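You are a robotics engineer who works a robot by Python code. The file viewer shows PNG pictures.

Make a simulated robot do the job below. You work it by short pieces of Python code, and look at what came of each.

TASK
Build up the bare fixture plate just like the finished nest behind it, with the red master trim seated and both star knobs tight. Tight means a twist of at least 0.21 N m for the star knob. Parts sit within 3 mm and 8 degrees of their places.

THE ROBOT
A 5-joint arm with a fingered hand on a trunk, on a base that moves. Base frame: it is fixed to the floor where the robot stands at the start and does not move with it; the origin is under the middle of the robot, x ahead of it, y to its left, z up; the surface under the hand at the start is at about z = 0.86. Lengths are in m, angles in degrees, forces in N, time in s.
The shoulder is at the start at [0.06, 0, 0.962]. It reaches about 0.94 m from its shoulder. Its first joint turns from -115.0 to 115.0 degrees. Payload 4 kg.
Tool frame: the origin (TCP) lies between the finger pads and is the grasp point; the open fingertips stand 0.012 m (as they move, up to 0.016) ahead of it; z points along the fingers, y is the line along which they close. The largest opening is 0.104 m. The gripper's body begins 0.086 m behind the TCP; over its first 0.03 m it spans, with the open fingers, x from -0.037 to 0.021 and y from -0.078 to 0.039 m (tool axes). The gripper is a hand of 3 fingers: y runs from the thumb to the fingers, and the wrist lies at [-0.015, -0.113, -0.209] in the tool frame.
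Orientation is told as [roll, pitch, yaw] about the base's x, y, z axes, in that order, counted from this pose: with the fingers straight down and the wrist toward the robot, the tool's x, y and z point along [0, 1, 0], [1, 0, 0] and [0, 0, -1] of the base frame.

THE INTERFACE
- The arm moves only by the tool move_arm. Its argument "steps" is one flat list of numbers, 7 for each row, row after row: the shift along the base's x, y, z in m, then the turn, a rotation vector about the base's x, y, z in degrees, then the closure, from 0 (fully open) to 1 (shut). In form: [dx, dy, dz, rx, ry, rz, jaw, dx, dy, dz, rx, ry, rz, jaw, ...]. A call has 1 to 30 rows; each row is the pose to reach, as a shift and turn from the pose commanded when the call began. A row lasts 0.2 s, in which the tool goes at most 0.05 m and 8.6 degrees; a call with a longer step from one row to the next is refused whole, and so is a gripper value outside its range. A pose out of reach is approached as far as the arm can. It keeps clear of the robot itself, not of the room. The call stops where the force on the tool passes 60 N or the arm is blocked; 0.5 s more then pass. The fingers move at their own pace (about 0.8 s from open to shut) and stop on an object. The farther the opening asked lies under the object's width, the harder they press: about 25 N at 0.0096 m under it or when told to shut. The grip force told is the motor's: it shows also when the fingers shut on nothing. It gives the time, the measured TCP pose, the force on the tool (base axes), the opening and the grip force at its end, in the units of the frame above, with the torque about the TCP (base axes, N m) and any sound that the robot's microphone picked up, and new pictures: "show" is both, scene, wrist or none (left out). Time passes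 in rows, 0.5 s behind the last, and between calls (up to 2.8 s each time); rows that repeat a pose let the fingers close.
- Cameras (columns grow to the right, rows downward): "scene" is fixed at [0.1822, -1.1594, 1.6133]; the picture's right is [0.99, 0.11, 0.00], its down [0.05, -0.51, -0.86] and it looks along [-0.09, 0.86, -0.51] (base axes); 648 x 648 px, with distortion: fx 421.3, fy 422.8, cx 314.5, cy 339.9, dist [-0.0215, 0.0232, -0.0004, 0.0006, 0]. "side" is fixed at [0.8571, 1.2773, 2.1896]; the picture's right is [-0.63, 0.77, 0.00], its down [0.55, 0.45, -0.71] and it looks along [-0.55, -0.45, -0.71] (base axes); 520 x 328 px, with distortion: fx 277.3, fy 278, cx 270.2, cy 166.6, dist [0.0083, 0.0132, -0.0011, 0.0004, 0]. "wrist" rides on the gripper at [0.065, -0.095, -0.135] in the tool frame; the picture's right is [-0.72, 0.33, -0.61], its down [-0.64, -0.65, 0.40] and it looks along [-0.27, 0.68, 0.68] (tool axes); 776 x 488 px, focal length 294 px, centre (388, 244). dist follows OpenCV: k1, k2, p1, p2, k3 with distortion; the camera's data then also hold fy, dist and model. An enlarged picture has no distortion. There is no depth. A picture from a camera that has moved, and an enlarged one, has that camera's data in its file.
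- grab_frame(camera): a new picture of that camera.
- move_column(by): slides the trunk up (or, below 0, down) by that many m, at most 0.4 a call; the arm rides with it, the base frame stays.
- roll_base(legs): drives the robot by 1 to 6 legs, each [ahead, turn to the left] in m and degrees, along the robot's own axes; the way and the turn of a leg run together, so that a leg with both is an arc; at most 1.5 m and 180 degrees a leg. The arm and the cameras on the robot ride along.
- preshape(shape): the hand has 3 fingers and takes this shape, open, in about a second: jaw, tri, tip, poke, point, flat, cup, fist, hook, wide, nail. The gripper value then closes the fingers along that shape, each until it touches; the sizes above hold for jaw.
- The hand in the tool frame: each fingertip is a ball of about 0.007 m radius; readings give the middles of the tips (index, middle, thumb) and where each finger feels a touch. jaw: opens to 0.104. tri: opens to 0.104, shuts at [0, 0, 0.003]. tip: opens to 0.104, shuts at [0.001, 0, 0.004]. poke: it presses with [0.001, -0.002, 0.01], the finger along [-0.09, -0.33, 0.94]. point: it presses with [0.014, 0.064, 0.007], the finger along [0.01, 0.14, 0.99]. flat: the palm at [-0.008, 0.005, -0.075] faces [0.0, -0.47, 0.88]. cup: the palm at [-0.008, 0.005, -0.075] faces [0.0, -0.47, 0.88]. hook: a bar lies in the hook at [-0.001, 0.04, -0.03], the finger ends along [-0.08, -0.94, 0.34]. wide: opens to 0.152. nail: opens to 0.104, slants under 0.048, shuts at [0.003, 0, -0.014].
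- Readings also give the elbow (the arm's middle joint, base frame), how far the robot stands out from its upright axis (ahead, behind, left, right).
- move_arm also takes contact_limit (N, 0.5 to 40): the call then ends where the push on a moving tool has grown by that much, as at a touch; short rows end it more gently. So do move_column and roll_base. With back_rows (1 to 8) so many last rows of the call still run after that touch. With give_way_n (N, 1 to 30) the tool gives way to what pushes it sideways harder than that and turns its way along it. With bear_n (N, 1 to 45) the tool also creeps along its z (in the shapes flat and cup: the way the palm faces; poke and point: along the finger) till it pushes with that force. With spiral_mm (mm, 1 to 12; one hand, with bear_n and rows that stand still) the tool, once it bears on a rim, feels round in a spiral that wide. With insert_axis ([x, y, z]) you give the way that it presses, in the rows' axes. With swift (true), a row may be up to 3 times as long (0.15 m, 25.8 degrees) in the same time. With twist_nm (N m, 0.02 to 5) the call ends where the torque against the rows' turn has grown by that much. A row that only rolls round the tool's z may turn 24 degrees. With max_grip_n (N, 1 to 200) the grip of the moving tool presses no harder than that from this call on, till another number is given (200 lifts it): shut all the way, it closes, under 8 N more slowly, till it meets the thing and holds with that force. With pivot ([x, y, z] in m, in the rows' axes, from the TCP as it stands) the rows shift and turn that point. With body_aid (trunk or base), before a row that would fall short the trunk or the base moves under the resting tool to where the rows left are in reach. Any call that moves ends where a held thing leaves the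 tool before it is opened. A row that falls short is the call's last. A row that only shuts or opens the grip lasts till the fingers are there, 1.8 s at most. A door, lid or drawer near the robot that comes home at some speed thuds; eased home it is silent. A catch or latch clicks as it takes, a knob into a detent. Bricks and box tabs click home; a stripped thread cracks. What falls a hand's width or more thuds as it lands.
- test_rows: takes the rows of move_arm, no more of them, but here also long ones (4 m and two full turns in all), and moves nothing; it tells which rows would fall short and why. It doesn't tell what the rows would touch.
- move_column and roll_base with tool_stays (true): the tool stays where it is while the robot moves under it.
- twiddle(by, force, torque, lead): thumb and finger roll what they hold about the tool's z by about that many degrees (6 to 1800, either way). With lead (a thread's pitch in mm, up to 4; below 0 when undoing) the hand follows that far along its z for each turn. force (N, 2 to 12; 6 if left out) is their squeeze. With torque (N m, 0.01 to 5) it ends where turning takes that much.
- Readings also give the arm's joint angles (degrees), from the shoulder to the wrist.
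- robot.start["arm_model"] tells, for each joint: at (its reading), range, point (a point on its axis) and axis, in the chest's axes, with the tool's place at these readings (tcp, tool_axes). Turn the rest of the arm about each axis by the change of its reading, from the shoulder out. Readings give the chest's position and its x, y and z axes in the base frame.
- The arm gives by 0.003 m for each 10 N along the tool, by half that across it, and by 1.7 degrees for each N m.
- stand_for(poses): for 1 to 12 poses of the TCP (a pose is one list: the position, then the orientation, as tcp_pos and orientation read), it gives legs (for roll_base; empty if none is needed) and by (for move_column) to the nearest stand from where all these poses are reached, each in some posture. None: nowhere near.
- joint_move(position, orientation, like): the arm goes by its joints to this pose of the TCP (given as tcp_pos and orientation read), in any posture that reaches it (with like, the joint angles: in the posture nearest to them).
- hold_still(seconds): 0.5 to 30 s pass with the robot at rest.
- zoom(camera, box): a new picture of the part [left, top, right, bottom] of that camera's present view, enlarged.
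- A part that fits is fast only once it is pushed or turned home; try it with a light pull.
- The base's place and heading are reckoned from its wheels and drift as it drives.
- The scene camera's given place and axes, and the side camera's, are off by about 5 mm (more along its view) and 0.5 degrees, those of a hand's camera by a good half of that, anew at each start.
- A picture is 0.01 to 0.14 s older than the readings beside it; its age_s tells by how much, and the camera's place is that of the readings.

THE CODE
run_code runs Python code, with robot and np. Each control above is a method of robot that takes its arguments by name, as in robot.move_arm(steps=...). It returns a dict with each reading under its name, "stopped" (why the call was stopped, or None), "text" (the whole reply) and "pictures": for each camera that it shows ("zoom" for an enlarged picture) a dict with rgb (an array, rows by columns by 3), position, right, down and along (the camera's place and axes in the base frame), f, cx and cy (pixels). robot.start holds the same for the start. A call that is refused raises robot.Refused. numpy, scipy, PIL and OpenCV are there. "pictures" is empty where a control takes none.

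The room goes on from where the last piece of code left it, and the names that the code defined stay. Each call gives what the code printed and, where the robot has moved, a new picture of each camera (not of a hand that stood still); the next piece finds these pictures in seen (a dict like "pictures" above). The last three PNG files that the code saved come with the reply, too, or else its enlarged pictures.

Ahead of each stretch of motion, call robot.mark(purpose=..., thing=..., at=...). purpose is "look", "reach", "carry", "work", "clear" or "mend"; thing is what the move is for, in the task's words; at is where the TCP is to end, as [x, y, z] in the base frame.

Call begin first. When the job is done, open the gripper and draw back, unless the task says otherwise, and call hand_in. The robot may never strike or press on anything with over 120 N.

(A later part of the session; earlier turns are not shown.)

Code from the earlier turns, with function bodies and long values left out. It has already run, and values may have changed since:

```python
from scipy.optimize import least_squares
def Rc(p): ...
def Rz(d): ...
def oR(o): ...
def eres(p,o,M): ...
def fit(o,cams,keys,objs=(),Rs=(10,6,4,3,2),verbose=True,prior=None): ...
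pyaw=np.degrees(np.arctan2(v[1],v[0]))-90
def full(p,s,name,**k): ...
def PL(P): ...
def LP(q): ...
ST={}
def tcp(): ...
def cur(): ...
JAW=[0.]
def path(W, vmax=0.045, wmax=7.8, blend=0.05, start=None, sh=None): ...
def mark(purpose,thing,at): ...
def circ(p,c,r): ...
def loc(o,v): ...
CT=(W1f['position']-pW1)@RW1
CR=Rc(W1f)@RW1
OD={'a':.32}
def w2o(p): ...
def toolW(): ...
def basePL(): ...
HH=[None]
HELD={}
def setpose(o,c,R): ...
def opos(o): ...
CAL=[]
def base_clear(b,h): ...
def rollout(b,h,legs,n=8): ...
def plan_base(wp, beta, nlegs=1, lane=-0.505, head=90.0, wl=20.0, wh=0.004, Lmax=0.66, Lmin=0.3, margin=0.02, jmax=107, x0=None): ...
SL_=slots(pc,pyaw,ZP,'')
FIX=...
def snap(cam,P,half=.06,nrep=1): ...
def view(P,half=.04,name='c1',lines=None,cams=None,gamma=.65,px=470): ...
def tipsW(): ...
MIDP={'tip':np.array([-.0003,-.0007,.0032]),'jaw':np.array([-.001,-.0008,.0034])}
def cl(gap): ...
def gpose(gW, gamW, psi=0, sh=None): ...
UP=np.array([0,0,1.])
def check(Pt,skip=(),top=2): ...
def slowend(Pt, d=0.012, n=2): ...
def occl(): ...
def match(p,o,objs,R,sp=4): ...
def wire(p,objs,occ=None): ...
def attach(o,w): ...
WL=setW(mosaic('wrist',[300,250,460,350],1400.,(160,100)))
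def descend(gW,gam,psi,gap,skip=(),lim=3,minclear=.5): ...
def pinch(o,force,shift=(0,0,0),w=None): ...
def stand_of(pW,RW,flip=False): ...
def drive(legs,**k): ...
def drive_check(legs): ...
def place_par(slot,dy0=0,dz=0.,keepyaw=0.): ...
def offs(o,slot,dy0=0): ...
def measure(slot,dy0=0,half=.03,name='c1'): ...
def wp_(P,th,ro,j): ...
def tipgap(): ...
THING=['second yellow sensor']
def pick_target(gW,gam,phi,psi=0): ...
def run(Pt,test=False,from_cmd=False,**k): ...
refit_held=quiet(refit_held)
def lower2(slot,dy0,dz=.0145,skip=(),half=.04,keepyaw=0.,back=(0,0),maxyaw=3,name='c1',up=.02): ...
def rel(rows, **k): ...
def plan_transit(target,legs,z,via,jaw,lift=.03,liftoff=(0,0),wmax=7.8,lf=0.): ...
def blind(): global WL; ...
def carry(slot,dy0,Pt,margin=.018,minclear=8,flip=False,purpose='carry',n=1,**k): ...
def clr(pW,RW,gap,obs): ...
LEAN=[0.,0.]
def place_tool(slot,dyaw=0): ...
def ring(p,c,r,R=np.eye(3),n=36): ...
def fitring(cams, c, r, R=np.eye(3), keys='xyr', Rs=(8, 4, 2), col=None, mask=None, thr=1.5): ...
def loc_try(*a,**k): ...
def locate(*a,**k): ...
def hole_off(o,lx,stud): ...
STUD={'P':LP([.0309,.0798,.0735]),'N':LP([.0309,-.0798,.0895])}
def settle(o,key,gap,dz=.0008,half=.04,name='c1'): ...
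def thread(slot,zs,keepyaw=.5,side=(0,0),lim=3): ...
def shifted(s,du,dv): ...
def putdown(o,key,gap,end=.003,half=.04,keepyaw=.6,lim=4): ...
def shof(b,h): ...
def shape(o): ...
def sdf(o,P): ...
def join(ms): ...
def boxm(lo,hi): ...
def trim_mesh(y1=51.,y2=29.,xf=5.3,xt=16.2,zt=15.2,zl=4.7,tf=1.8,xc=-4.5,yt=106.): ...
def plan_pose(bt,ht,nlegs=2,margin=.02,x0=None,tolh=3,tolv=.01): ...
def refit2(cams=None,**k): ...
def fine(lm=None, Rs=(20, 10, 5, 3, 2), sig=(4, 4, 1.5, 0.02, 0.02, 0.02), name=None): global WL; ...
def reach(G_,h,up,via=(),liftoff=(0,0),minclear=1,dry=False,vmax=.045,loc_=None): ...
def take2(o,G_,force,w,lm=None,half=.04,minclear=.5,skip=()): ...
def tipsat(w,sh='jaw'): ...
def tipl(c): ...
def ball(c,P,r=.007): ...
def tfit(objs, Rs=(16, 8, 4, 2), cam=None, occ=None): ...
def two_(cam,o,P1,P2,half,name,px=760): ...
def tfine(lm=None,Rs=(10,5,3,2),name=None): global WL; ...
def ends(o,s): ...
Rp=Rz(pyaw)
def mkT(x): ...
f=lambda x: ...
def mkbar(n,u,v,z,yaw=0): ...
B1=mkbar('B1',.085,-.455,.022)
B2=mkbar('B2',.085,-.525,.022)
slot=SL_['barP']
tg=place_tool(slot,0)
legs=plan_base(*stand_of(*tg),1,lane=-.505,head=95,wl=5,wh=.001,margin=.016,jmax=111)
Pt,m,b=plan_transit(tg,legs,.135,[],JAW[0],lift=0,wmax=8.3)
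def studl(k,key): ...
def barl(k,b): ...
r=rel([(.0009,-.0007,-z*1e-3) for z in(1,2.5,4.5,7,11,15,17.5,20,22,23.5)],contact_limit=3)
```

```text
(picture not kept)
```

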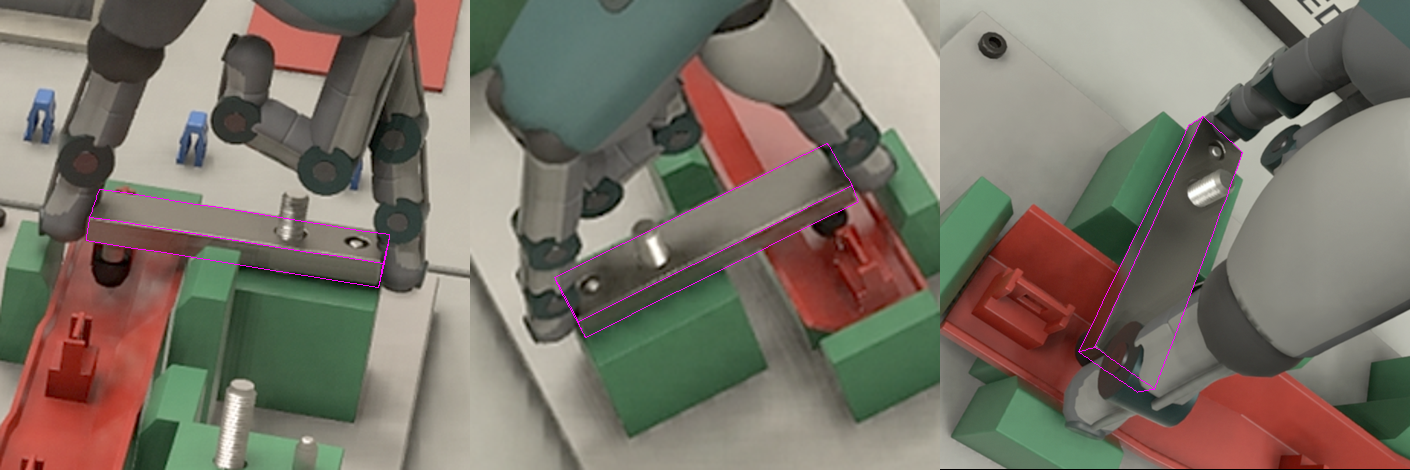

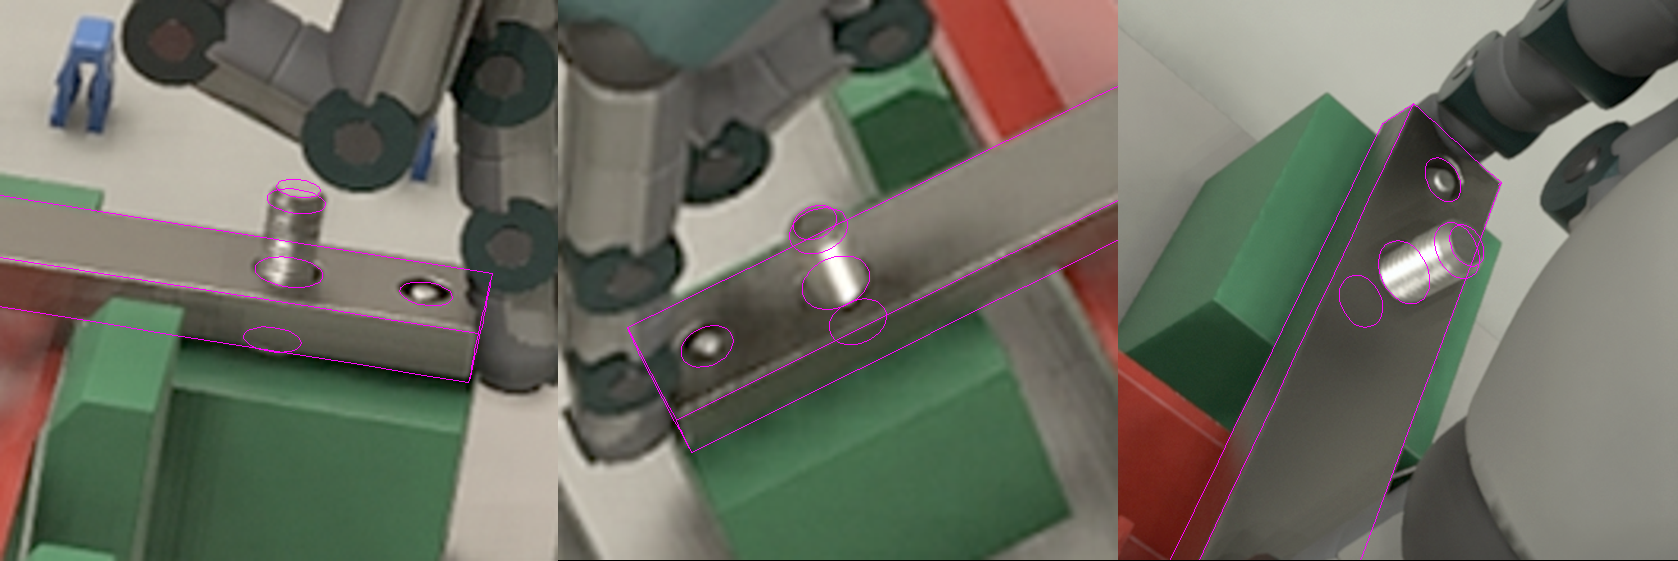

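```python
LEAN[:]=[0,0]
ok=settle(B1,'barP',.099,dz=0.,half=.07,name='b'); print(ok,ST['fingertips'])
```

```text
t 489.9 F [0.1, 0.5, -0.2] w 0.0941 g 0.1 j [102, 41, 119, -18, 1] 
tool corr [ 0.2 -0.  -0.1] [ 0.23 -0.07 -0.12] dz 0.8 base [-0.4942  0.0059] 101.93
B1 n [99, 102, 121] med [0.49, 0.33, 0.2] hand shift [-0.2  0.1 -0. ]
off slot mm [0.4 0.5 0. ] yaw -0.1 lean u,v [0.1 0.4]
True [[-0.0002, 0.0529, 0.0036], [-0.0085, -0.0044, -0.0478], [-0.0002, -0.0577, 0.0023]]
at 490 s; pictures: scene, wrist, side, c0.png, b.png
```

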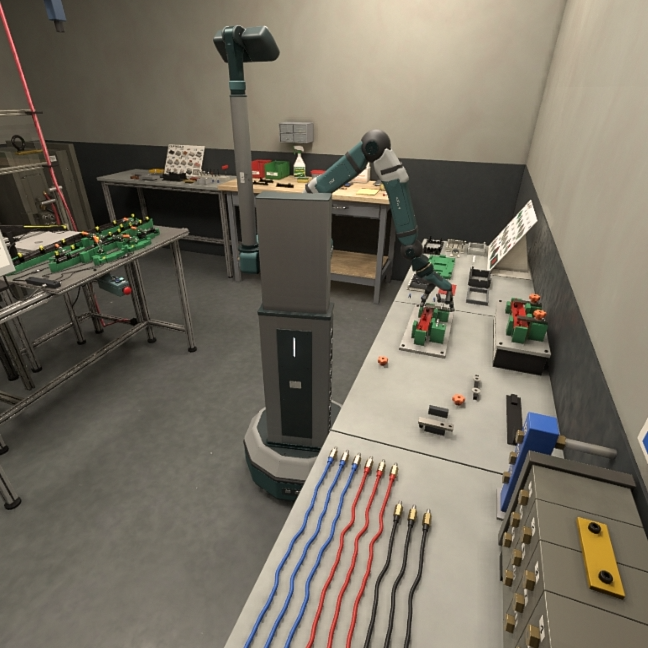

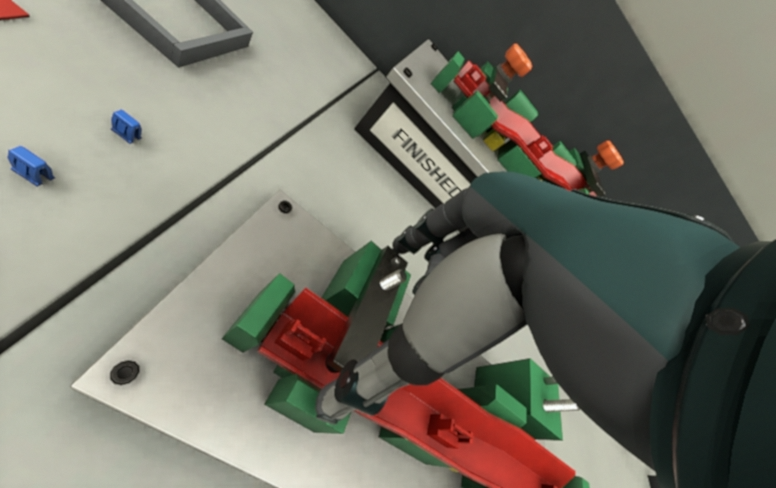

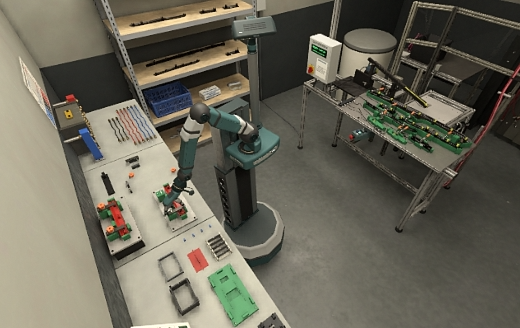

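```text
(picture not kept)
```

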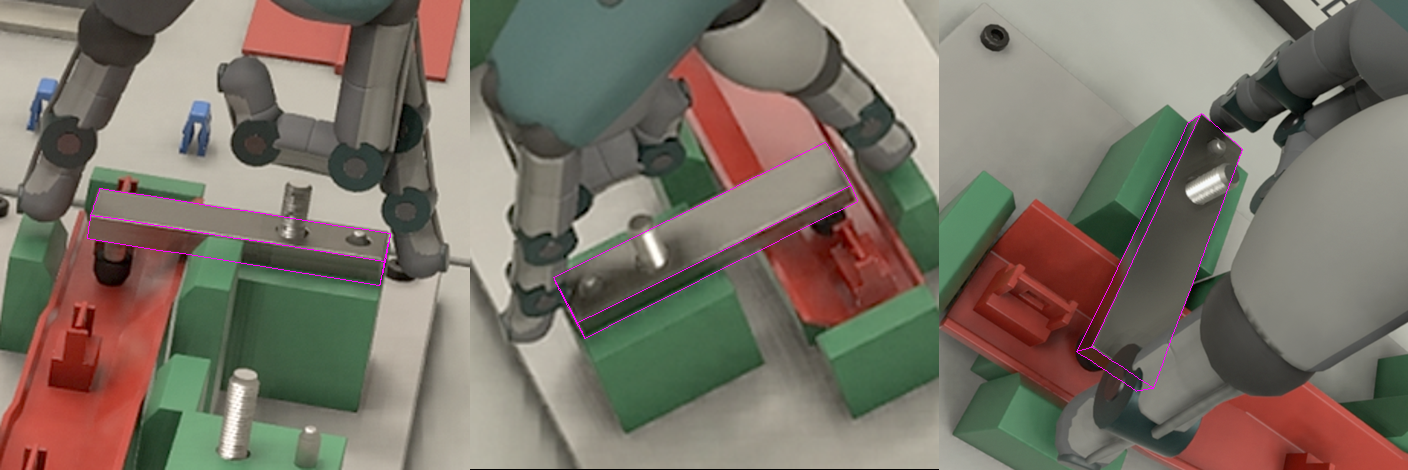

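```python
G_=dict(g=loc(B2,[0,0,.0035]),gam=pyaw,psi=0,gap=.099); tg=pick_target(G_['g'],pyaw,0,0)
legs=plan_base(*stand_of(*tg),1,lane=-.51,head=80,wl=5,wh=.001,margin=.02); assert legs
Pt,m,b=plan_transit(tg,legs,.135,[],JAW[0],lift=.06,wmax=8.3); assert m>1 and not b
mark('clear',THING[0],Pt[-1][:3]); r=run(Pt); assert not r['stopped']
mark('reach',THING[0],w2o(G_['g']))
assert drive_check(legs)>15
r=drive(legs); print(r['stopped']); blind(); full(WL,.5,'a',lines=wire(WL,[B2,FIX['bar1']]),tick=0)
```

```text
legs [[-0.61, -29.01]] end [-0.521 -0.597] 72.9 wrist r 0.476 clear 0.02 cost 0.65
prepose [0.0014 0.3637 0.135 ] 143.0 -0.0 res 0.0
clear: B1/6 B1/22 B1/54 TR/67 other/71 other/68 other/69 other/72 other/74 other/74
10 rows
t 492.4 F [0.8, 0.5, -0.2] w 0.0941 g 0.1 j [73, 37, 106, 0, 0] 
drive: hand (38.0, 'studN') base [70, 133, 81, 17, 21, 30]
t 495.9 F [0.8, 0.5, -0.2] w 0.0941 g 0.0 j [73, 37, 106, 0, 0] 
    base by wheels [-0.52 -0.58] 72.3
None
at 496 s; pictures: scene, wrist, side, a.png
```

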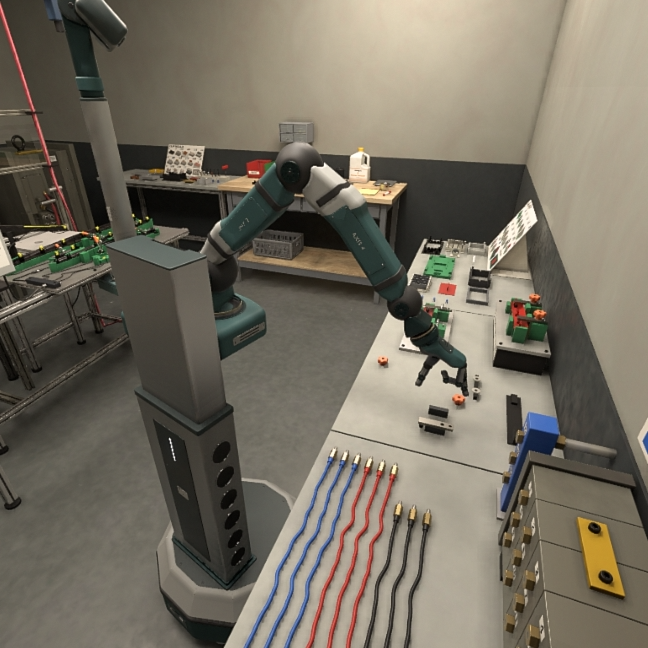

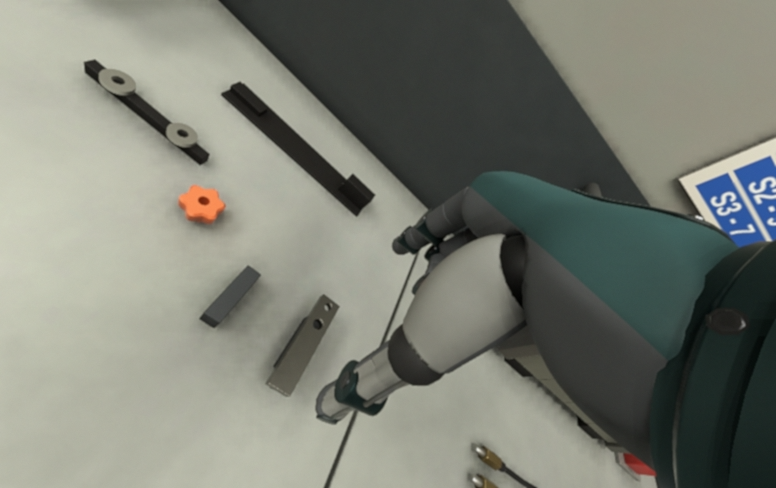

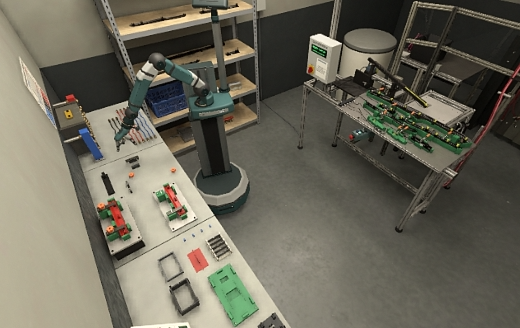

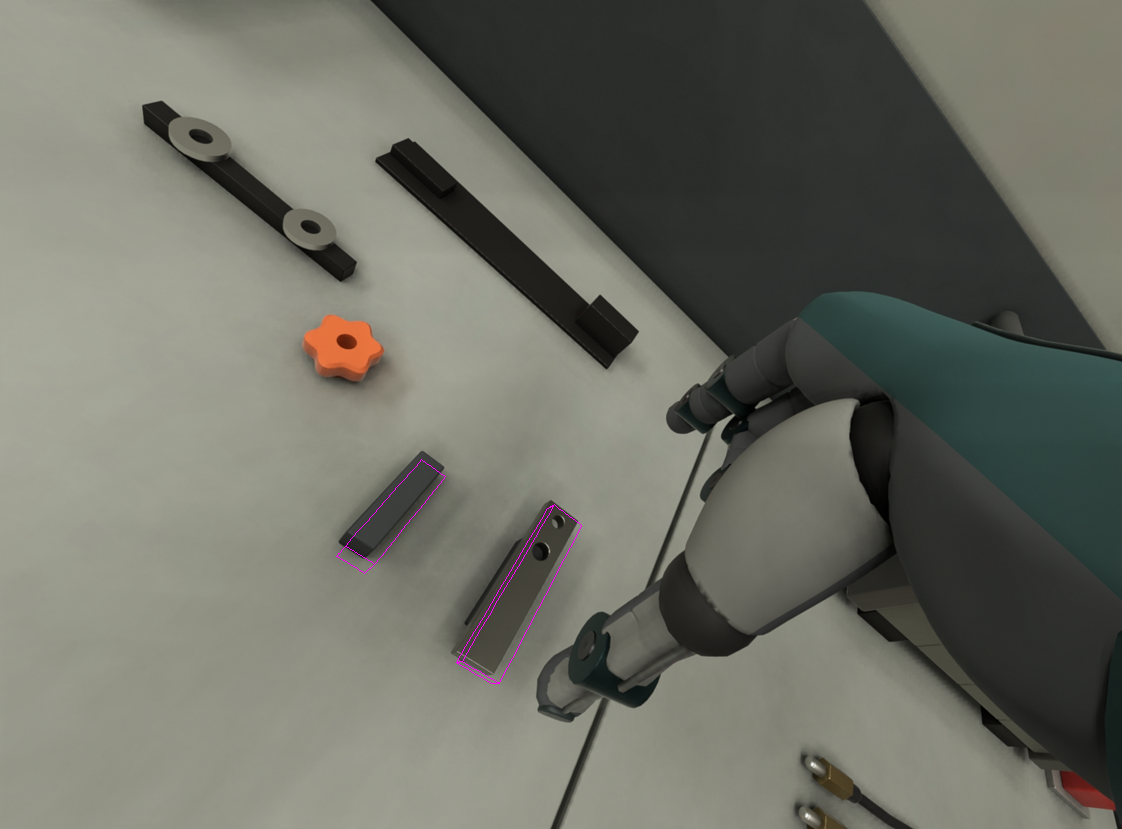

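```python
def mkbox(n,u,v,t,w,h,z=0):
    p=LP([u,v,z]); return dict(n=n,k='box',col=None,x=p[0],y=p[1],z=p[2],yaw=pyaw,t=t,w=w,h=h,rx=0,ry=0)
c=LP([.185,-.38,.01]); ZS=snap('scene',c,.17); ZD=snap('side',c,.17)
RA=mkbox('rail',.175,-.30,.008,.10,.012); R1=mkbox('rest1',.087,-.455,.05,.012,.022); TB=mkbox('tbase',.2765,-.405,.028,.204,.003)
for o in(RA,R1,TB):
    fit(o,[ZS,ZD],['x','y','t','w','h'],Rs=(20,12,6,4,2),verbose=False); print(o['n'],PL(opos(o)).round(4),[round(o[k]*1e3,1) for k in 'twh'])
WA=[]
for v in(-.27,-.33):
    c1,r1,e,n=fitring([ZS,ZD],LP([.175,v,.0158]),.011,keys='xyzr'); c2,r2,e2,n2=fitring([ZS,ZD],c1,.0043,keys='xyzr'); print(PL(c1).round(4),round(r1*1e3,2),round(e,2),PL(c2).round(4),round(r2*1e3,2),round(e2,2)); WA.append(c2)
view(LP([.175,-.33,.01]),.09,'a',lambda k:wire(k,[RA,R1,TB])+[ring(k,w,r) for w in WA for r in(.011,.0043)],cams=[ZS,ZD],px=800)
```

```text
rail [ 0.1748 -0.3038  0.    ] [np.float64(9.5), np.float64(102.4), np.float64(11.5)]
rest1 [ 0.0852 -0.455   0.    ] [np.float64(49.9), np.float64(13.4), np.float64(21.4)]
tbase [ 0.2772 -0.405   0.    ] [np.float64(38.3), np.float64(205.9), np.float64(1.8)]
[ 0.1751 -0.2702  0.0156] 11.37 0.09 [ 0.1751 -0.2702  0.0157] 4.29 0.09
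[ 0.1751 -0.3301  0.0157] 11.43 0.08 [ 0.1751 -0.3301  0.0157] 4.31 0.09
at 496 s; pictures: a.png
```

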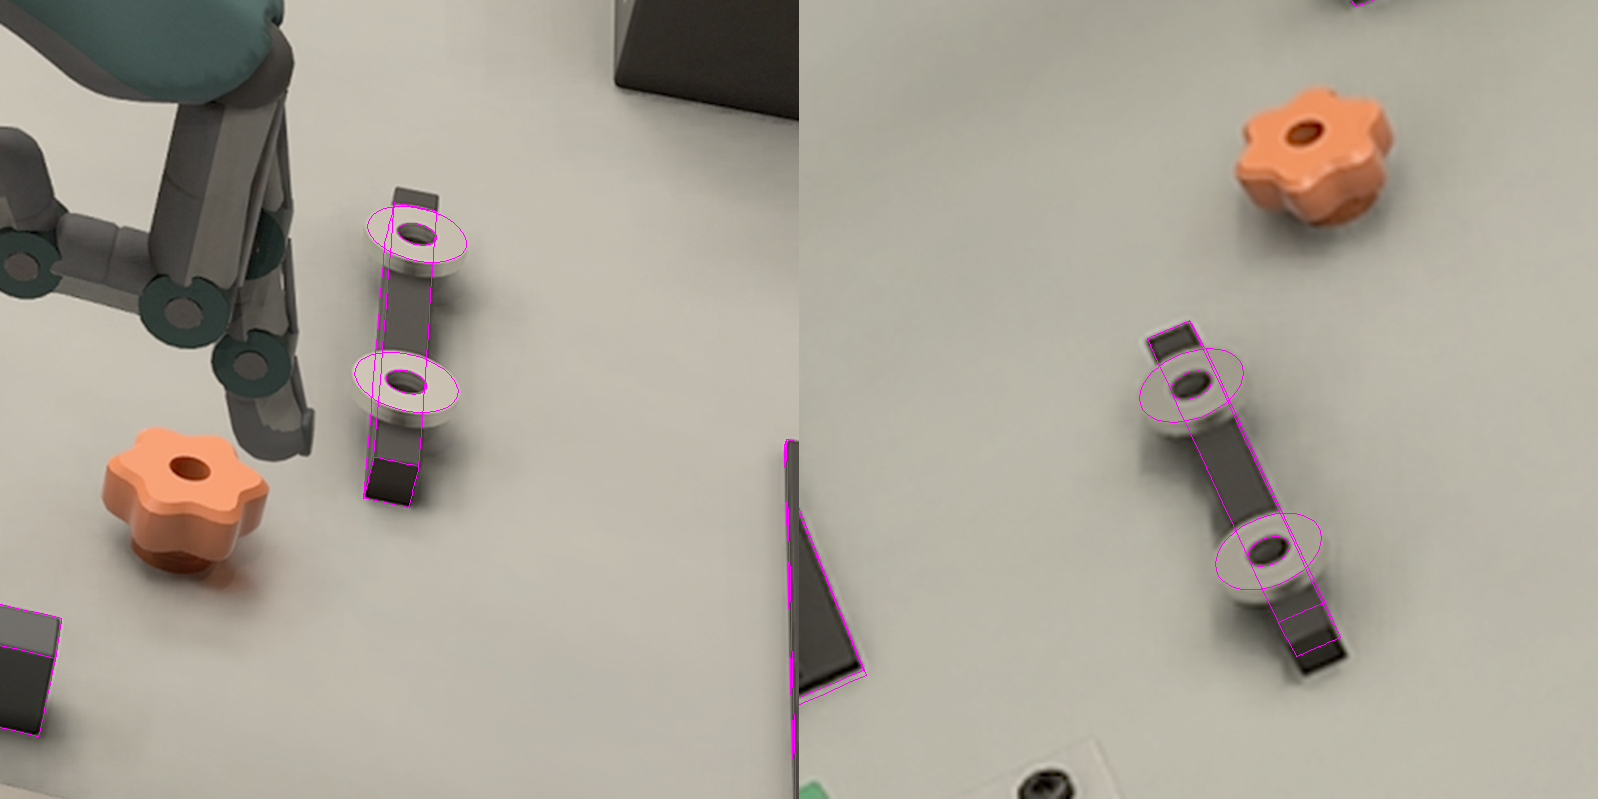

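```python
RA=mkbox('rail',.175,-.30,.0096,.1098,.0116); fit(RA,[ZS,ZD],['x','y','w'],Rs=(6,4,2),verbose=False); print(PL(opos(RA)),RA['w'])
def yfine(lm,Rs=(30,16,8,4,2),name=None):
    # shift and heading of the hand camera from nearby things; the heading goes into the odometry link
    global WL
    m=blind(); p=dict(m); occ=occl(); tot=0.
    def mk(p,x):
        R=Rz(x[3]); return dict(p,position=p['position']+x[:3]*1e-3,right=R@p['right'],down=R@p['down'],along=R@p['along'])
    for R in Rs:
        Ms=[(o,match(p,o,[x for x in occ if x is not o],R)) for o in lm]; Ms=[q for q in Ms if q[1] is not None]
        r=least_squares(lambda x:np.concatenate([eres(mk(p,x),o,M) for o,M in Ms]+[x*.05]),np.zeros(4),loss='cauchy',f_scale=max(R/4,.5)); p=mk(p,r.x); tot+=r.x[3]
    pW,RW=toolW(); Rw=Rc(p).T@CR; pw=p['position']-Rw@CT; OD['a']+=tot; OD['t']=pw-Rz(OD['a'])@tcp()[0]; WL=p; HH[0]=(pw,Rw,HH[0][2]); CAL.append((*tcp(),pw,Rw,dict(OD)))
    print('yfine',((pw-pW)@Rp*1e3).round(1),round(tot,2),'n',len(r.fun),'med',np.median(abs(r.fun)).round(2),'base',basePL())
    if name: full(WL,.5,name,lines=wire(WL,lm,occ),tick=0,gamma=.7)
yfine([B2,RA,R1,TB],name='b')
p,th,ro,phi=gpose(G_['g'],G_['gam'],G_['psi']); c0=cur(); j=cl(G_['gap']); print('lean',round(phi,1)); assert abs(phi)<3
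Pt=slowend(path([wp_(p+UP*.06,th,ro,j),wp_(p+UP*.02,th,ro,j)],vmax=.03,blend=.02)); m,b=check(Pt); assert m>6 and not b
r=run(Pt); print(r['fingertips'])
tfine([B2,RA,R1],Rs=(16,8,4,2)); print(((tipsW()-opos(B2))@oR(B2)*1e3).round(1)[[0,2]])
c=loc(B2,[0,0,.015]); view(c,.07,'a',lambda k:[circ(k,t,.007) for t in tipsW()[[0,2]]]+wire(k,[B2]),px=560)
```

```text
[ 0.1749 -0.3003  0.    ] 0.10948987745973415
yfine [-2.1 -3.1  1.4] 1.03 n 474 med 0.47 base (array([-0.5206, -0.5942]), np.float64(73.36774428949815))
lean -0.2
clear: B2/84 B2/60 B2/36 B2/22 B2/16 B2/13
t 497.4 F [0.4, 0.3, -0.7] w 0.0941 g 0.0 j [74, 49, 104, -9, -1] 
[[-0.0002, 0.0529, 0.0036], [-0.0096, -0.0028, -0.0467], [-0.0002, -0.0577, 0.0023]]
tfit [-0.1 -1.6 -1.7] n 398 med 0.75
[[ 53.2  -1.8  21.3]
 [-57.4  -2.   22.8]]
at 497 s; pictures: scene, wrist, side, b.png, a.png
```

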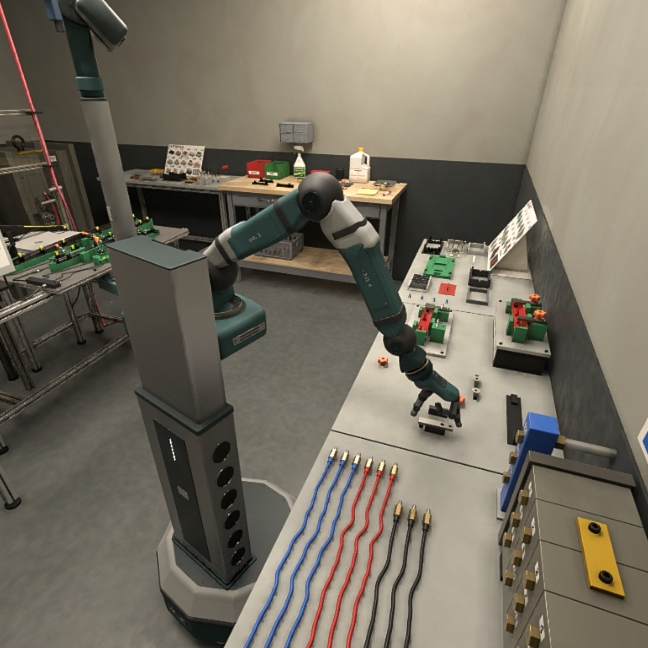

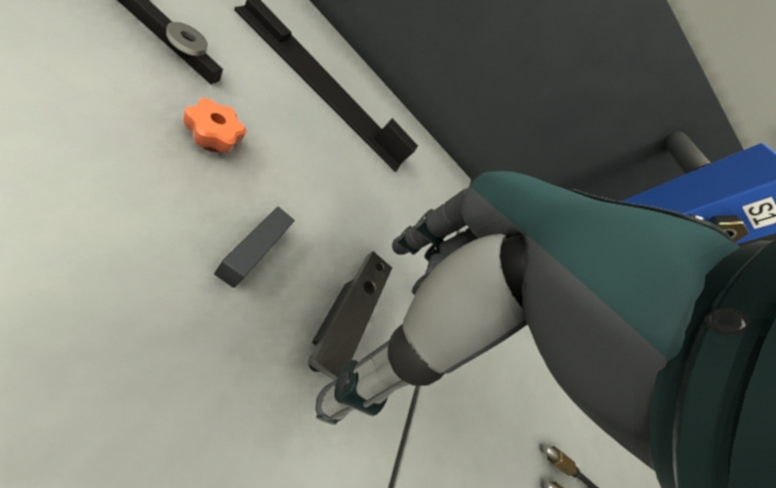

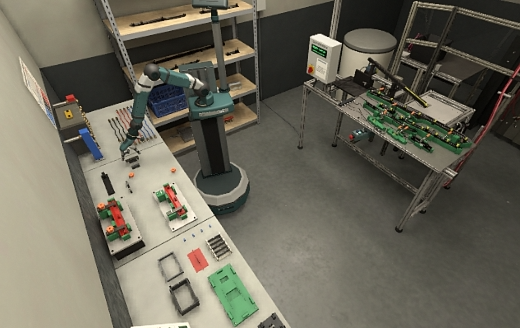

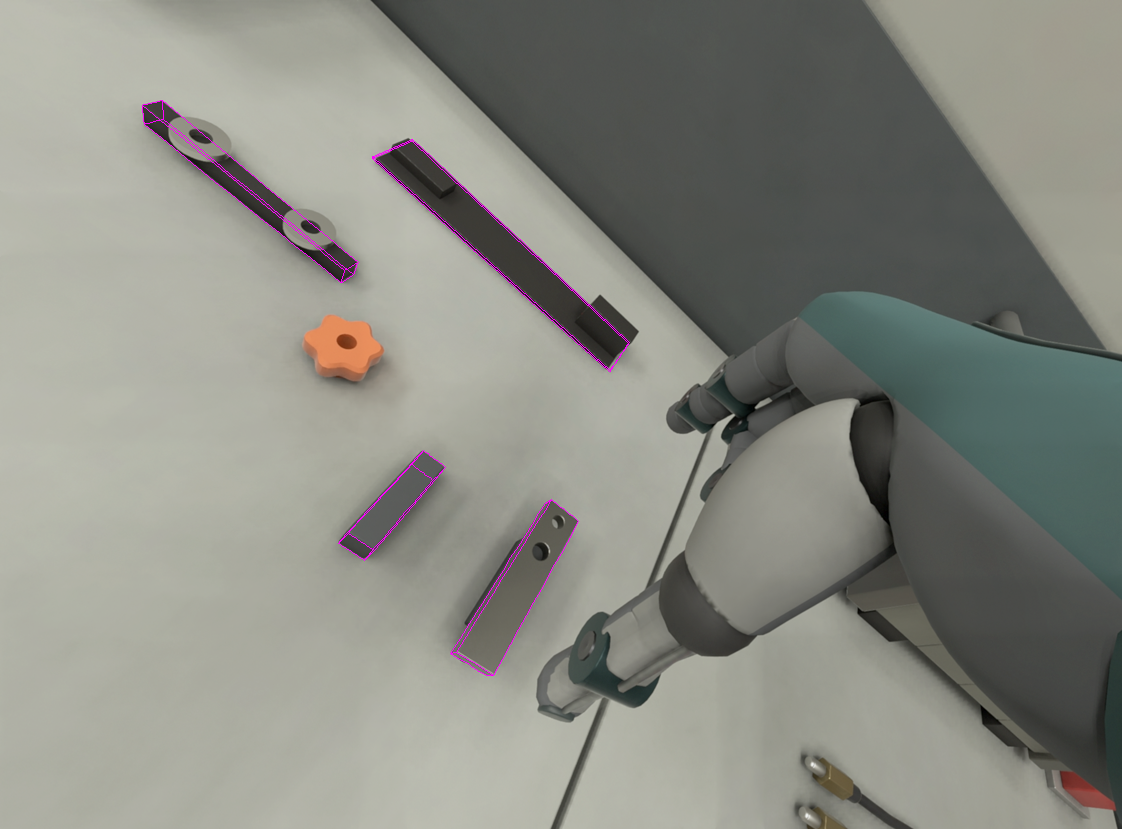

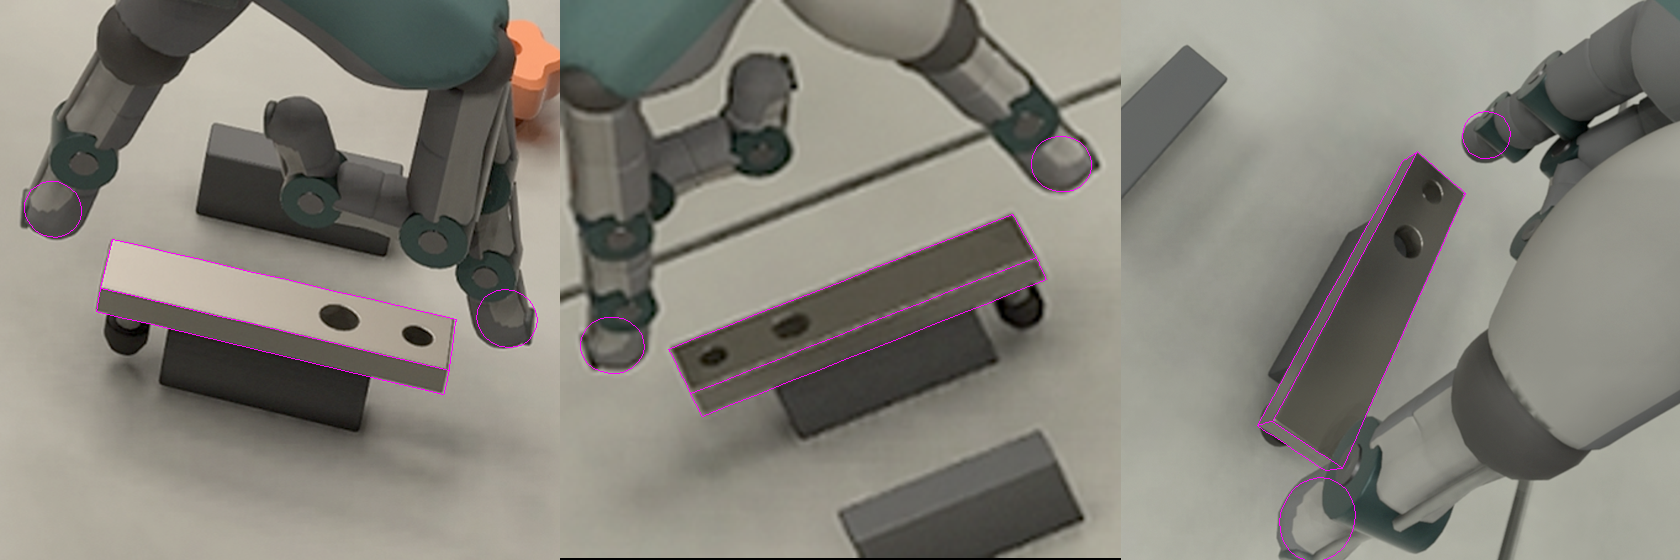

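```python
G_['g']=loc(B2,[.0013,0,.0035])
r=descend(G_['g'],G_['gam'],G_['psi'],G_['gap'],minclear=0); assert not r['stopped']
tfine([B2,R1]); t=((tipsW()-opos(B2))@oR(B2))[[0,2]]; print((t*1e3).round(1)); pW,RW=toolW(); d=(loc(B2,[0,0,.0035])-(pW+RW@MIDP['tip']))@Rp; d[2]*=.7; print(d); assert np.linalg.norm(d)<.004
r=pinch(B2,7,Rz(pyaw-OD['a'])@d,.086); print(r['touch']); HELD['w']=tipgap()-.002
blind(); cams=refit_held(half=.07,name=None); print('tips in part',((tipsW()-opos(B2))@oR(B2)*1e3).round(1)[[0,2]]); print(PL(opos(B2)),B2['yaw']-pyaw,B2['rx'],B2['ry'])
c=loc(B2,[0,0,.015]); view(c,.07,'a',lambda k:[circ(k,t,.007) for t in tipsW()[[0,2]]]+wire(k,[B2]),px=560,cams=cams)
slot=SL_['barN']; tg=place_tool(slot,0); print(stand_of(*tg))
for n_ in(1,2):
    legs=plan_base(*stand_of(*tg),n_,lane=-.48,head=84,wl=30,wh=.004,margin=.02)
    if legs: print([ (b.round(3).tolist(),round(h,1),round(base_clear(b,h),3)) for b,h in rollout(*basePL(),legs,5)])
```

```text
clear: B2/8 B2/6 B2/4
t 498.5 F [-0.1, 0.4, -0.4] w 0.0941 g 0.1 j [74, 51, 103, -11, 0] 
tfit [0.1 1.3 3. ] n 284 med 0.48
[[ 54.8   1.1   6.6]
 [-55.8   1.4   7.7]]
[-0.0012 -0.0011 -0.0024]
t 500.0 F [0.2, 0.0, 0.9] w 0.0926 g 7.1 j [74, 51, 103, -12, 0] 
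    tips [[0.0005, 0.0491, 0.0051], [-0.0093, -0.0028, -0.0558], [-0.0002, -0.0483, 0.0041]]
[[0.0018, 0.0424, 0.0001], None, [-0.0007, -0.041, 0.0008]]
B2 n [99, 87, 109] med [0.12, 0.46, 0.36] hand shift [ 0.   0.3 -0.2] | in-hand change [-0.8  0.1 -0.6] [ 0.5 -1.   0. ]
tips in part [[ 49.8   1.2   3. ]
 [-47.6   1.    2.8]]
[ 0.0849 -0.5252  0.0221] -0.0259884604384073 -0.8378486272435467 0.7630408966304671
(array([-0.0999, -0.0974,  0.2805]), np.float64(1.1239402885074128))
legs [[0.4347, 21.41]] end [-0.476 -0.165] 94.8 wrist r 0.381 clear 0.02 cost 0.55
[([-0.499, -0.51], np.float64(77.6), np.float64(0.022)), ([-0.484, -0.425], np.float64(81.9), np.float64(0.02)), ([-0.475, -0.338], np.float64(86.2), np.float64(0.057)), ([-0.472, -0.252], np.float64(90.5), np.float64(0.111)), ([-0.476, -0.165], np.float64(94.8), np.float64(0.119))]
legs [[0.154, 14.37], [0.2789, -2.37]] end [-0.479 -0.165] 85.4 wrist r 0.374 clear 0.02 cost 0.45
[([-0.513, -0.565], np.float64(76.2), np.float64(0.021)), ([-0.506, -0.535], np.float64(79.1), np.float64(0.025)), ([-0.501, -0.504], np.float64(82.0), np.float64(0.026)), ([-0.498, -0.474], np.float64(84.9), np.float64(0.025)), ([-0.496, -0.443], np.float64(87.7), np.float64(0.022)), ([-0.493, -0.387], np.float64(87.3), np.float64(0.04)), ([-0.49, -0.332], np.float64(86.8), np.float64(0.074)), ([-0.487, -0.276], np.float64(86.3), np.float64(0.108)), ([-0.483, -0.22], np.float64(85.8), np.float64(0.142)), ([-0.479, -0.165], np.float64(85.4), np.float64(0.123))]
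at 500 s; pictures: scene, wrist, side, a.png
```

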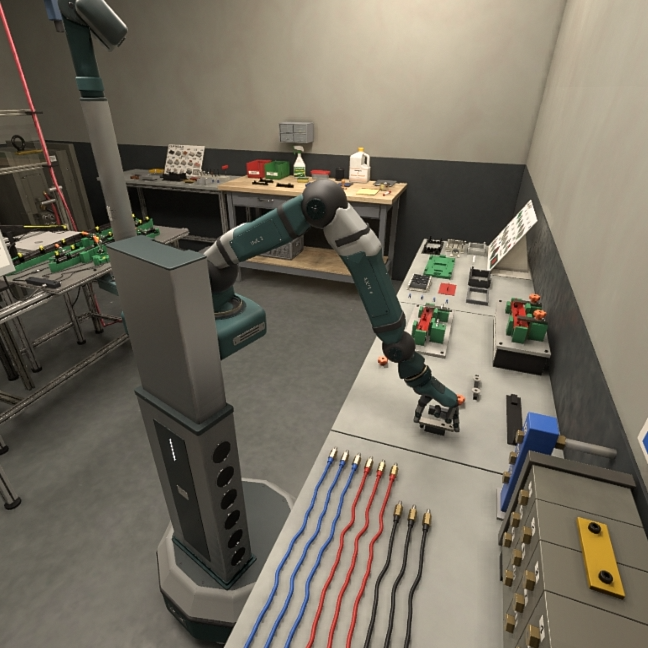

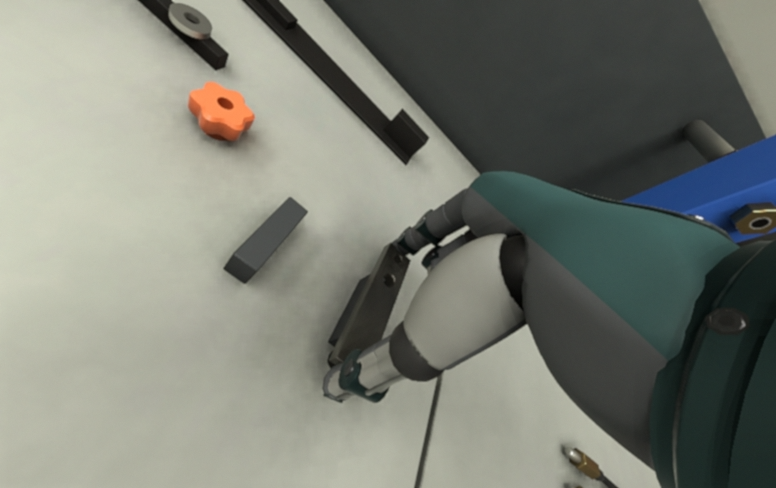

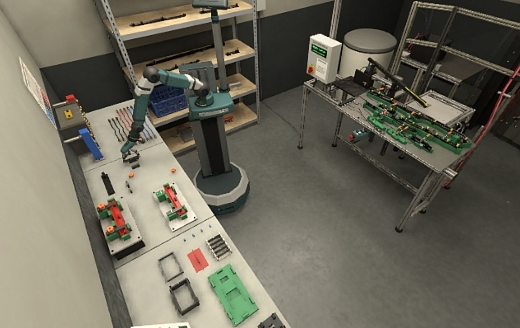

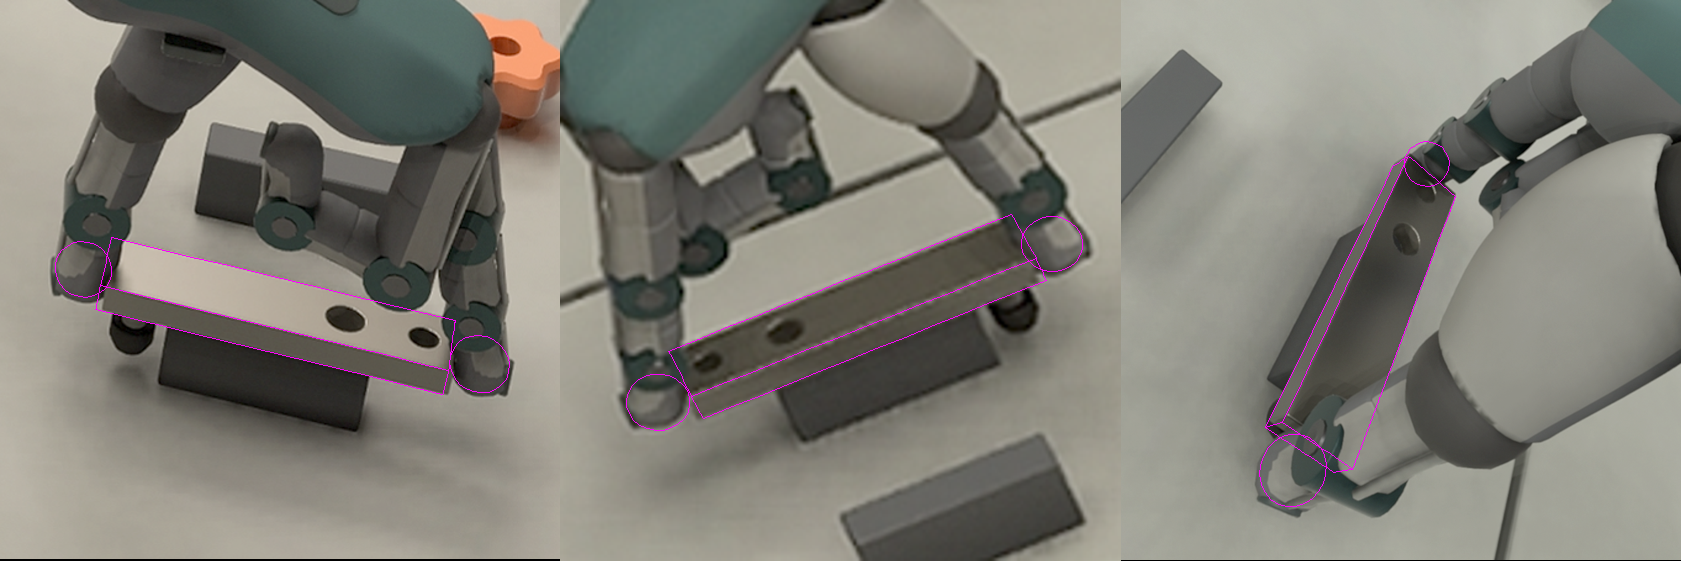

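```python
def barfix(b,cams):
    ds=[]
    for lx,r0 in((.0153,.0047),(.0343,.0036)):
        c0=loc(b,[lx,0,b['h']]); c,r,e,n=fitring(cams,c0,r0,oR(b),keys='xy',Rs=(14,8,4,2)); ds.append((c-c0)@oR(b))
    print('holes off',(np.array(ds)*1e3).round(1)); setpose(b,opos(b)+oR(b)[:,0]*np.mean(ds,0)[0],oR(b)); attach(b,HELD['w'])
barfix(B2,cams[:2]); tg=place_tool(slot,0)
legs=plan_base(*stand_of(*tg),2,lane=-.48,head=84,wl=30,wh=.004,margin=.02); assert legs
Pt,m,b=plan_transit(tg,legs,.15,[],JAW[0],lift=.055); assert not b and m>5
mark('carry',THING[0],w2o(tg[0])); r=run(Pt); assert not r['stopped']; print(r['touch'])
assert drive_check(legs)>30
r=drive(legs); print(r['stopped'],r['touch'])
locate(False,Rs=(40,20,10,5,3,2),name='a'); cams=refit_held(half=.07,name='b',Rs=(12,8,4,2)); barfix(B2,cams[:2]); print('tips in part',((tipsW()-opos(B2))@oR(B2)*1e3).round(1)[[0,2]]); offs(B2,slot); print('yaw left',place_par(slot,0,.03)[3])
```

```text
holes off [[1.4 0.1 0. ]
 [1.4 0.1 0. ]]
legs [[0.154, 14.38], [0.279, -2.39]] end [-0.479 -0.165] 85.4 wrist r 0.373 clear 0.02 cost 0.45
prepose [-0.0202 -0.6134  0.15  ] 142.3 1.8 res 0.0
clear: bar2/16 bar2/32 bar2/62 bar2/86 bar2/114 table/134 table/139
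7 rows
t 502.0 F [0.3, -0.5, 0.4] w 0.0794 g 0.2 j [83, 26, 126, -10, 2] STOP stopped in row 7: the held thing left the tool; the commanded pose is  heard: thud
Traceback (most recent call last):
  File "code232", line 9, in <module>
    mark('carry',THING[0],w2o(tg[0])); r=run(Pt); assert not r['stopped']; print(r['touch'])
                                                         ^^^^^^^^^^^^^^^^
AssertionError
at 502 s; pictures: scene, wrist, side
```

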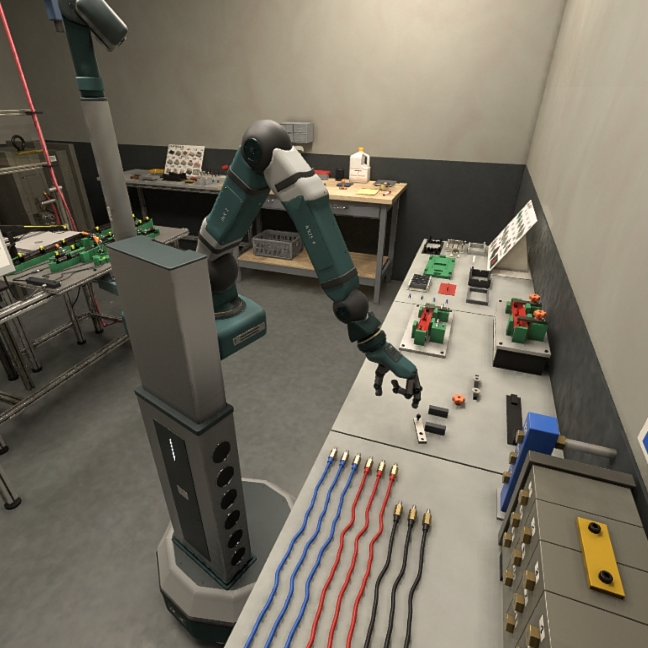

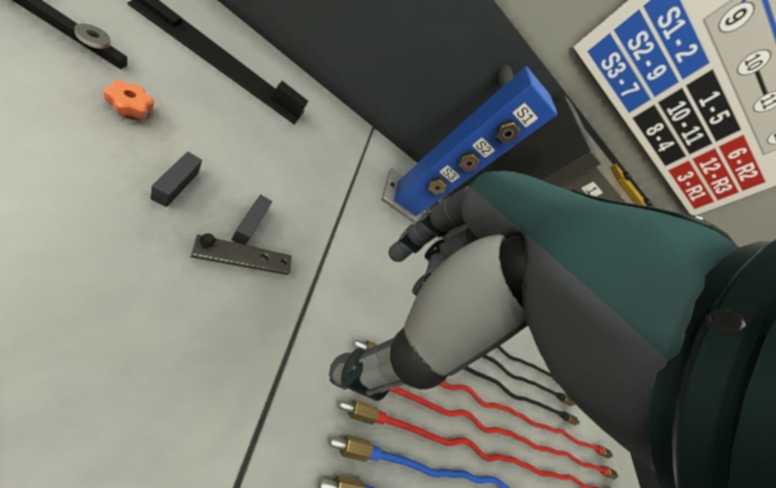

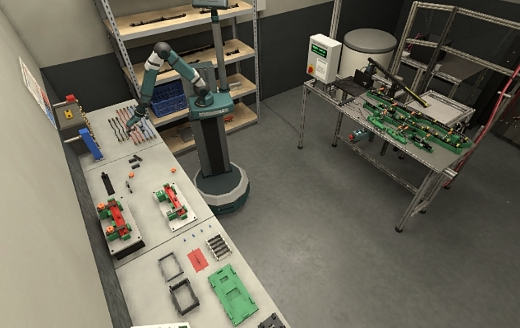

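```python
HELD.clear(); print(ST['text'][:900])
blind(); c=LP([.045,-.53,.005]); BS=snap('scene',c,.09); BD=snap('side',c,.09)
view(c,.08,'a',None,cams=[BS,BD],px=800); view(c,.08,'b',None,cams=[WL],px=900)
```

```text
time_s: 502.0
tcp_pos: [0.2577, -0.4, 1.0059]
orientation: [1.1, -1.1, -31.8]
wrist_force: [0.3, -0.5, 0.4]
ft_torque: [0.02, 0.0, 0.02]
gripper_width: 0.0794
grasp_force: 0.2
shape: tip
fingertips: [[0.0003, 0.0488, 0.0039], [-0.0088, -0.0038, -0.0477], [-0.0009, -0.0461, 0.0026]]
joint angles: [83.3, 25.6, 0.0, 126.5, 0.0, -10.2, 1.7]
elbow: [-0.0228, -0.2539, 1.5071]
joints allow a turn about the tool's z of: [0.0, 0.0]
trunk travel left (down, up): [-0.731, 0.259]
robot x, y, heading: [-0.216, -0.2074, 53.0]
stands out: [0.286, 0.286, 0.326, 0.55]
chest position: [-0.215, -0.2099, 1.2181]
chest axes: [[0.6034, 0.7975, 0.0], [-0.7975, 0.6034, 0.0001], [0.0, -0.0001, 1.0]]
heard: thud
stopped in row 7: the held thing left the tool; the commanded pose is now the measured one
at 505 s; pictures: a.png, b.png
```

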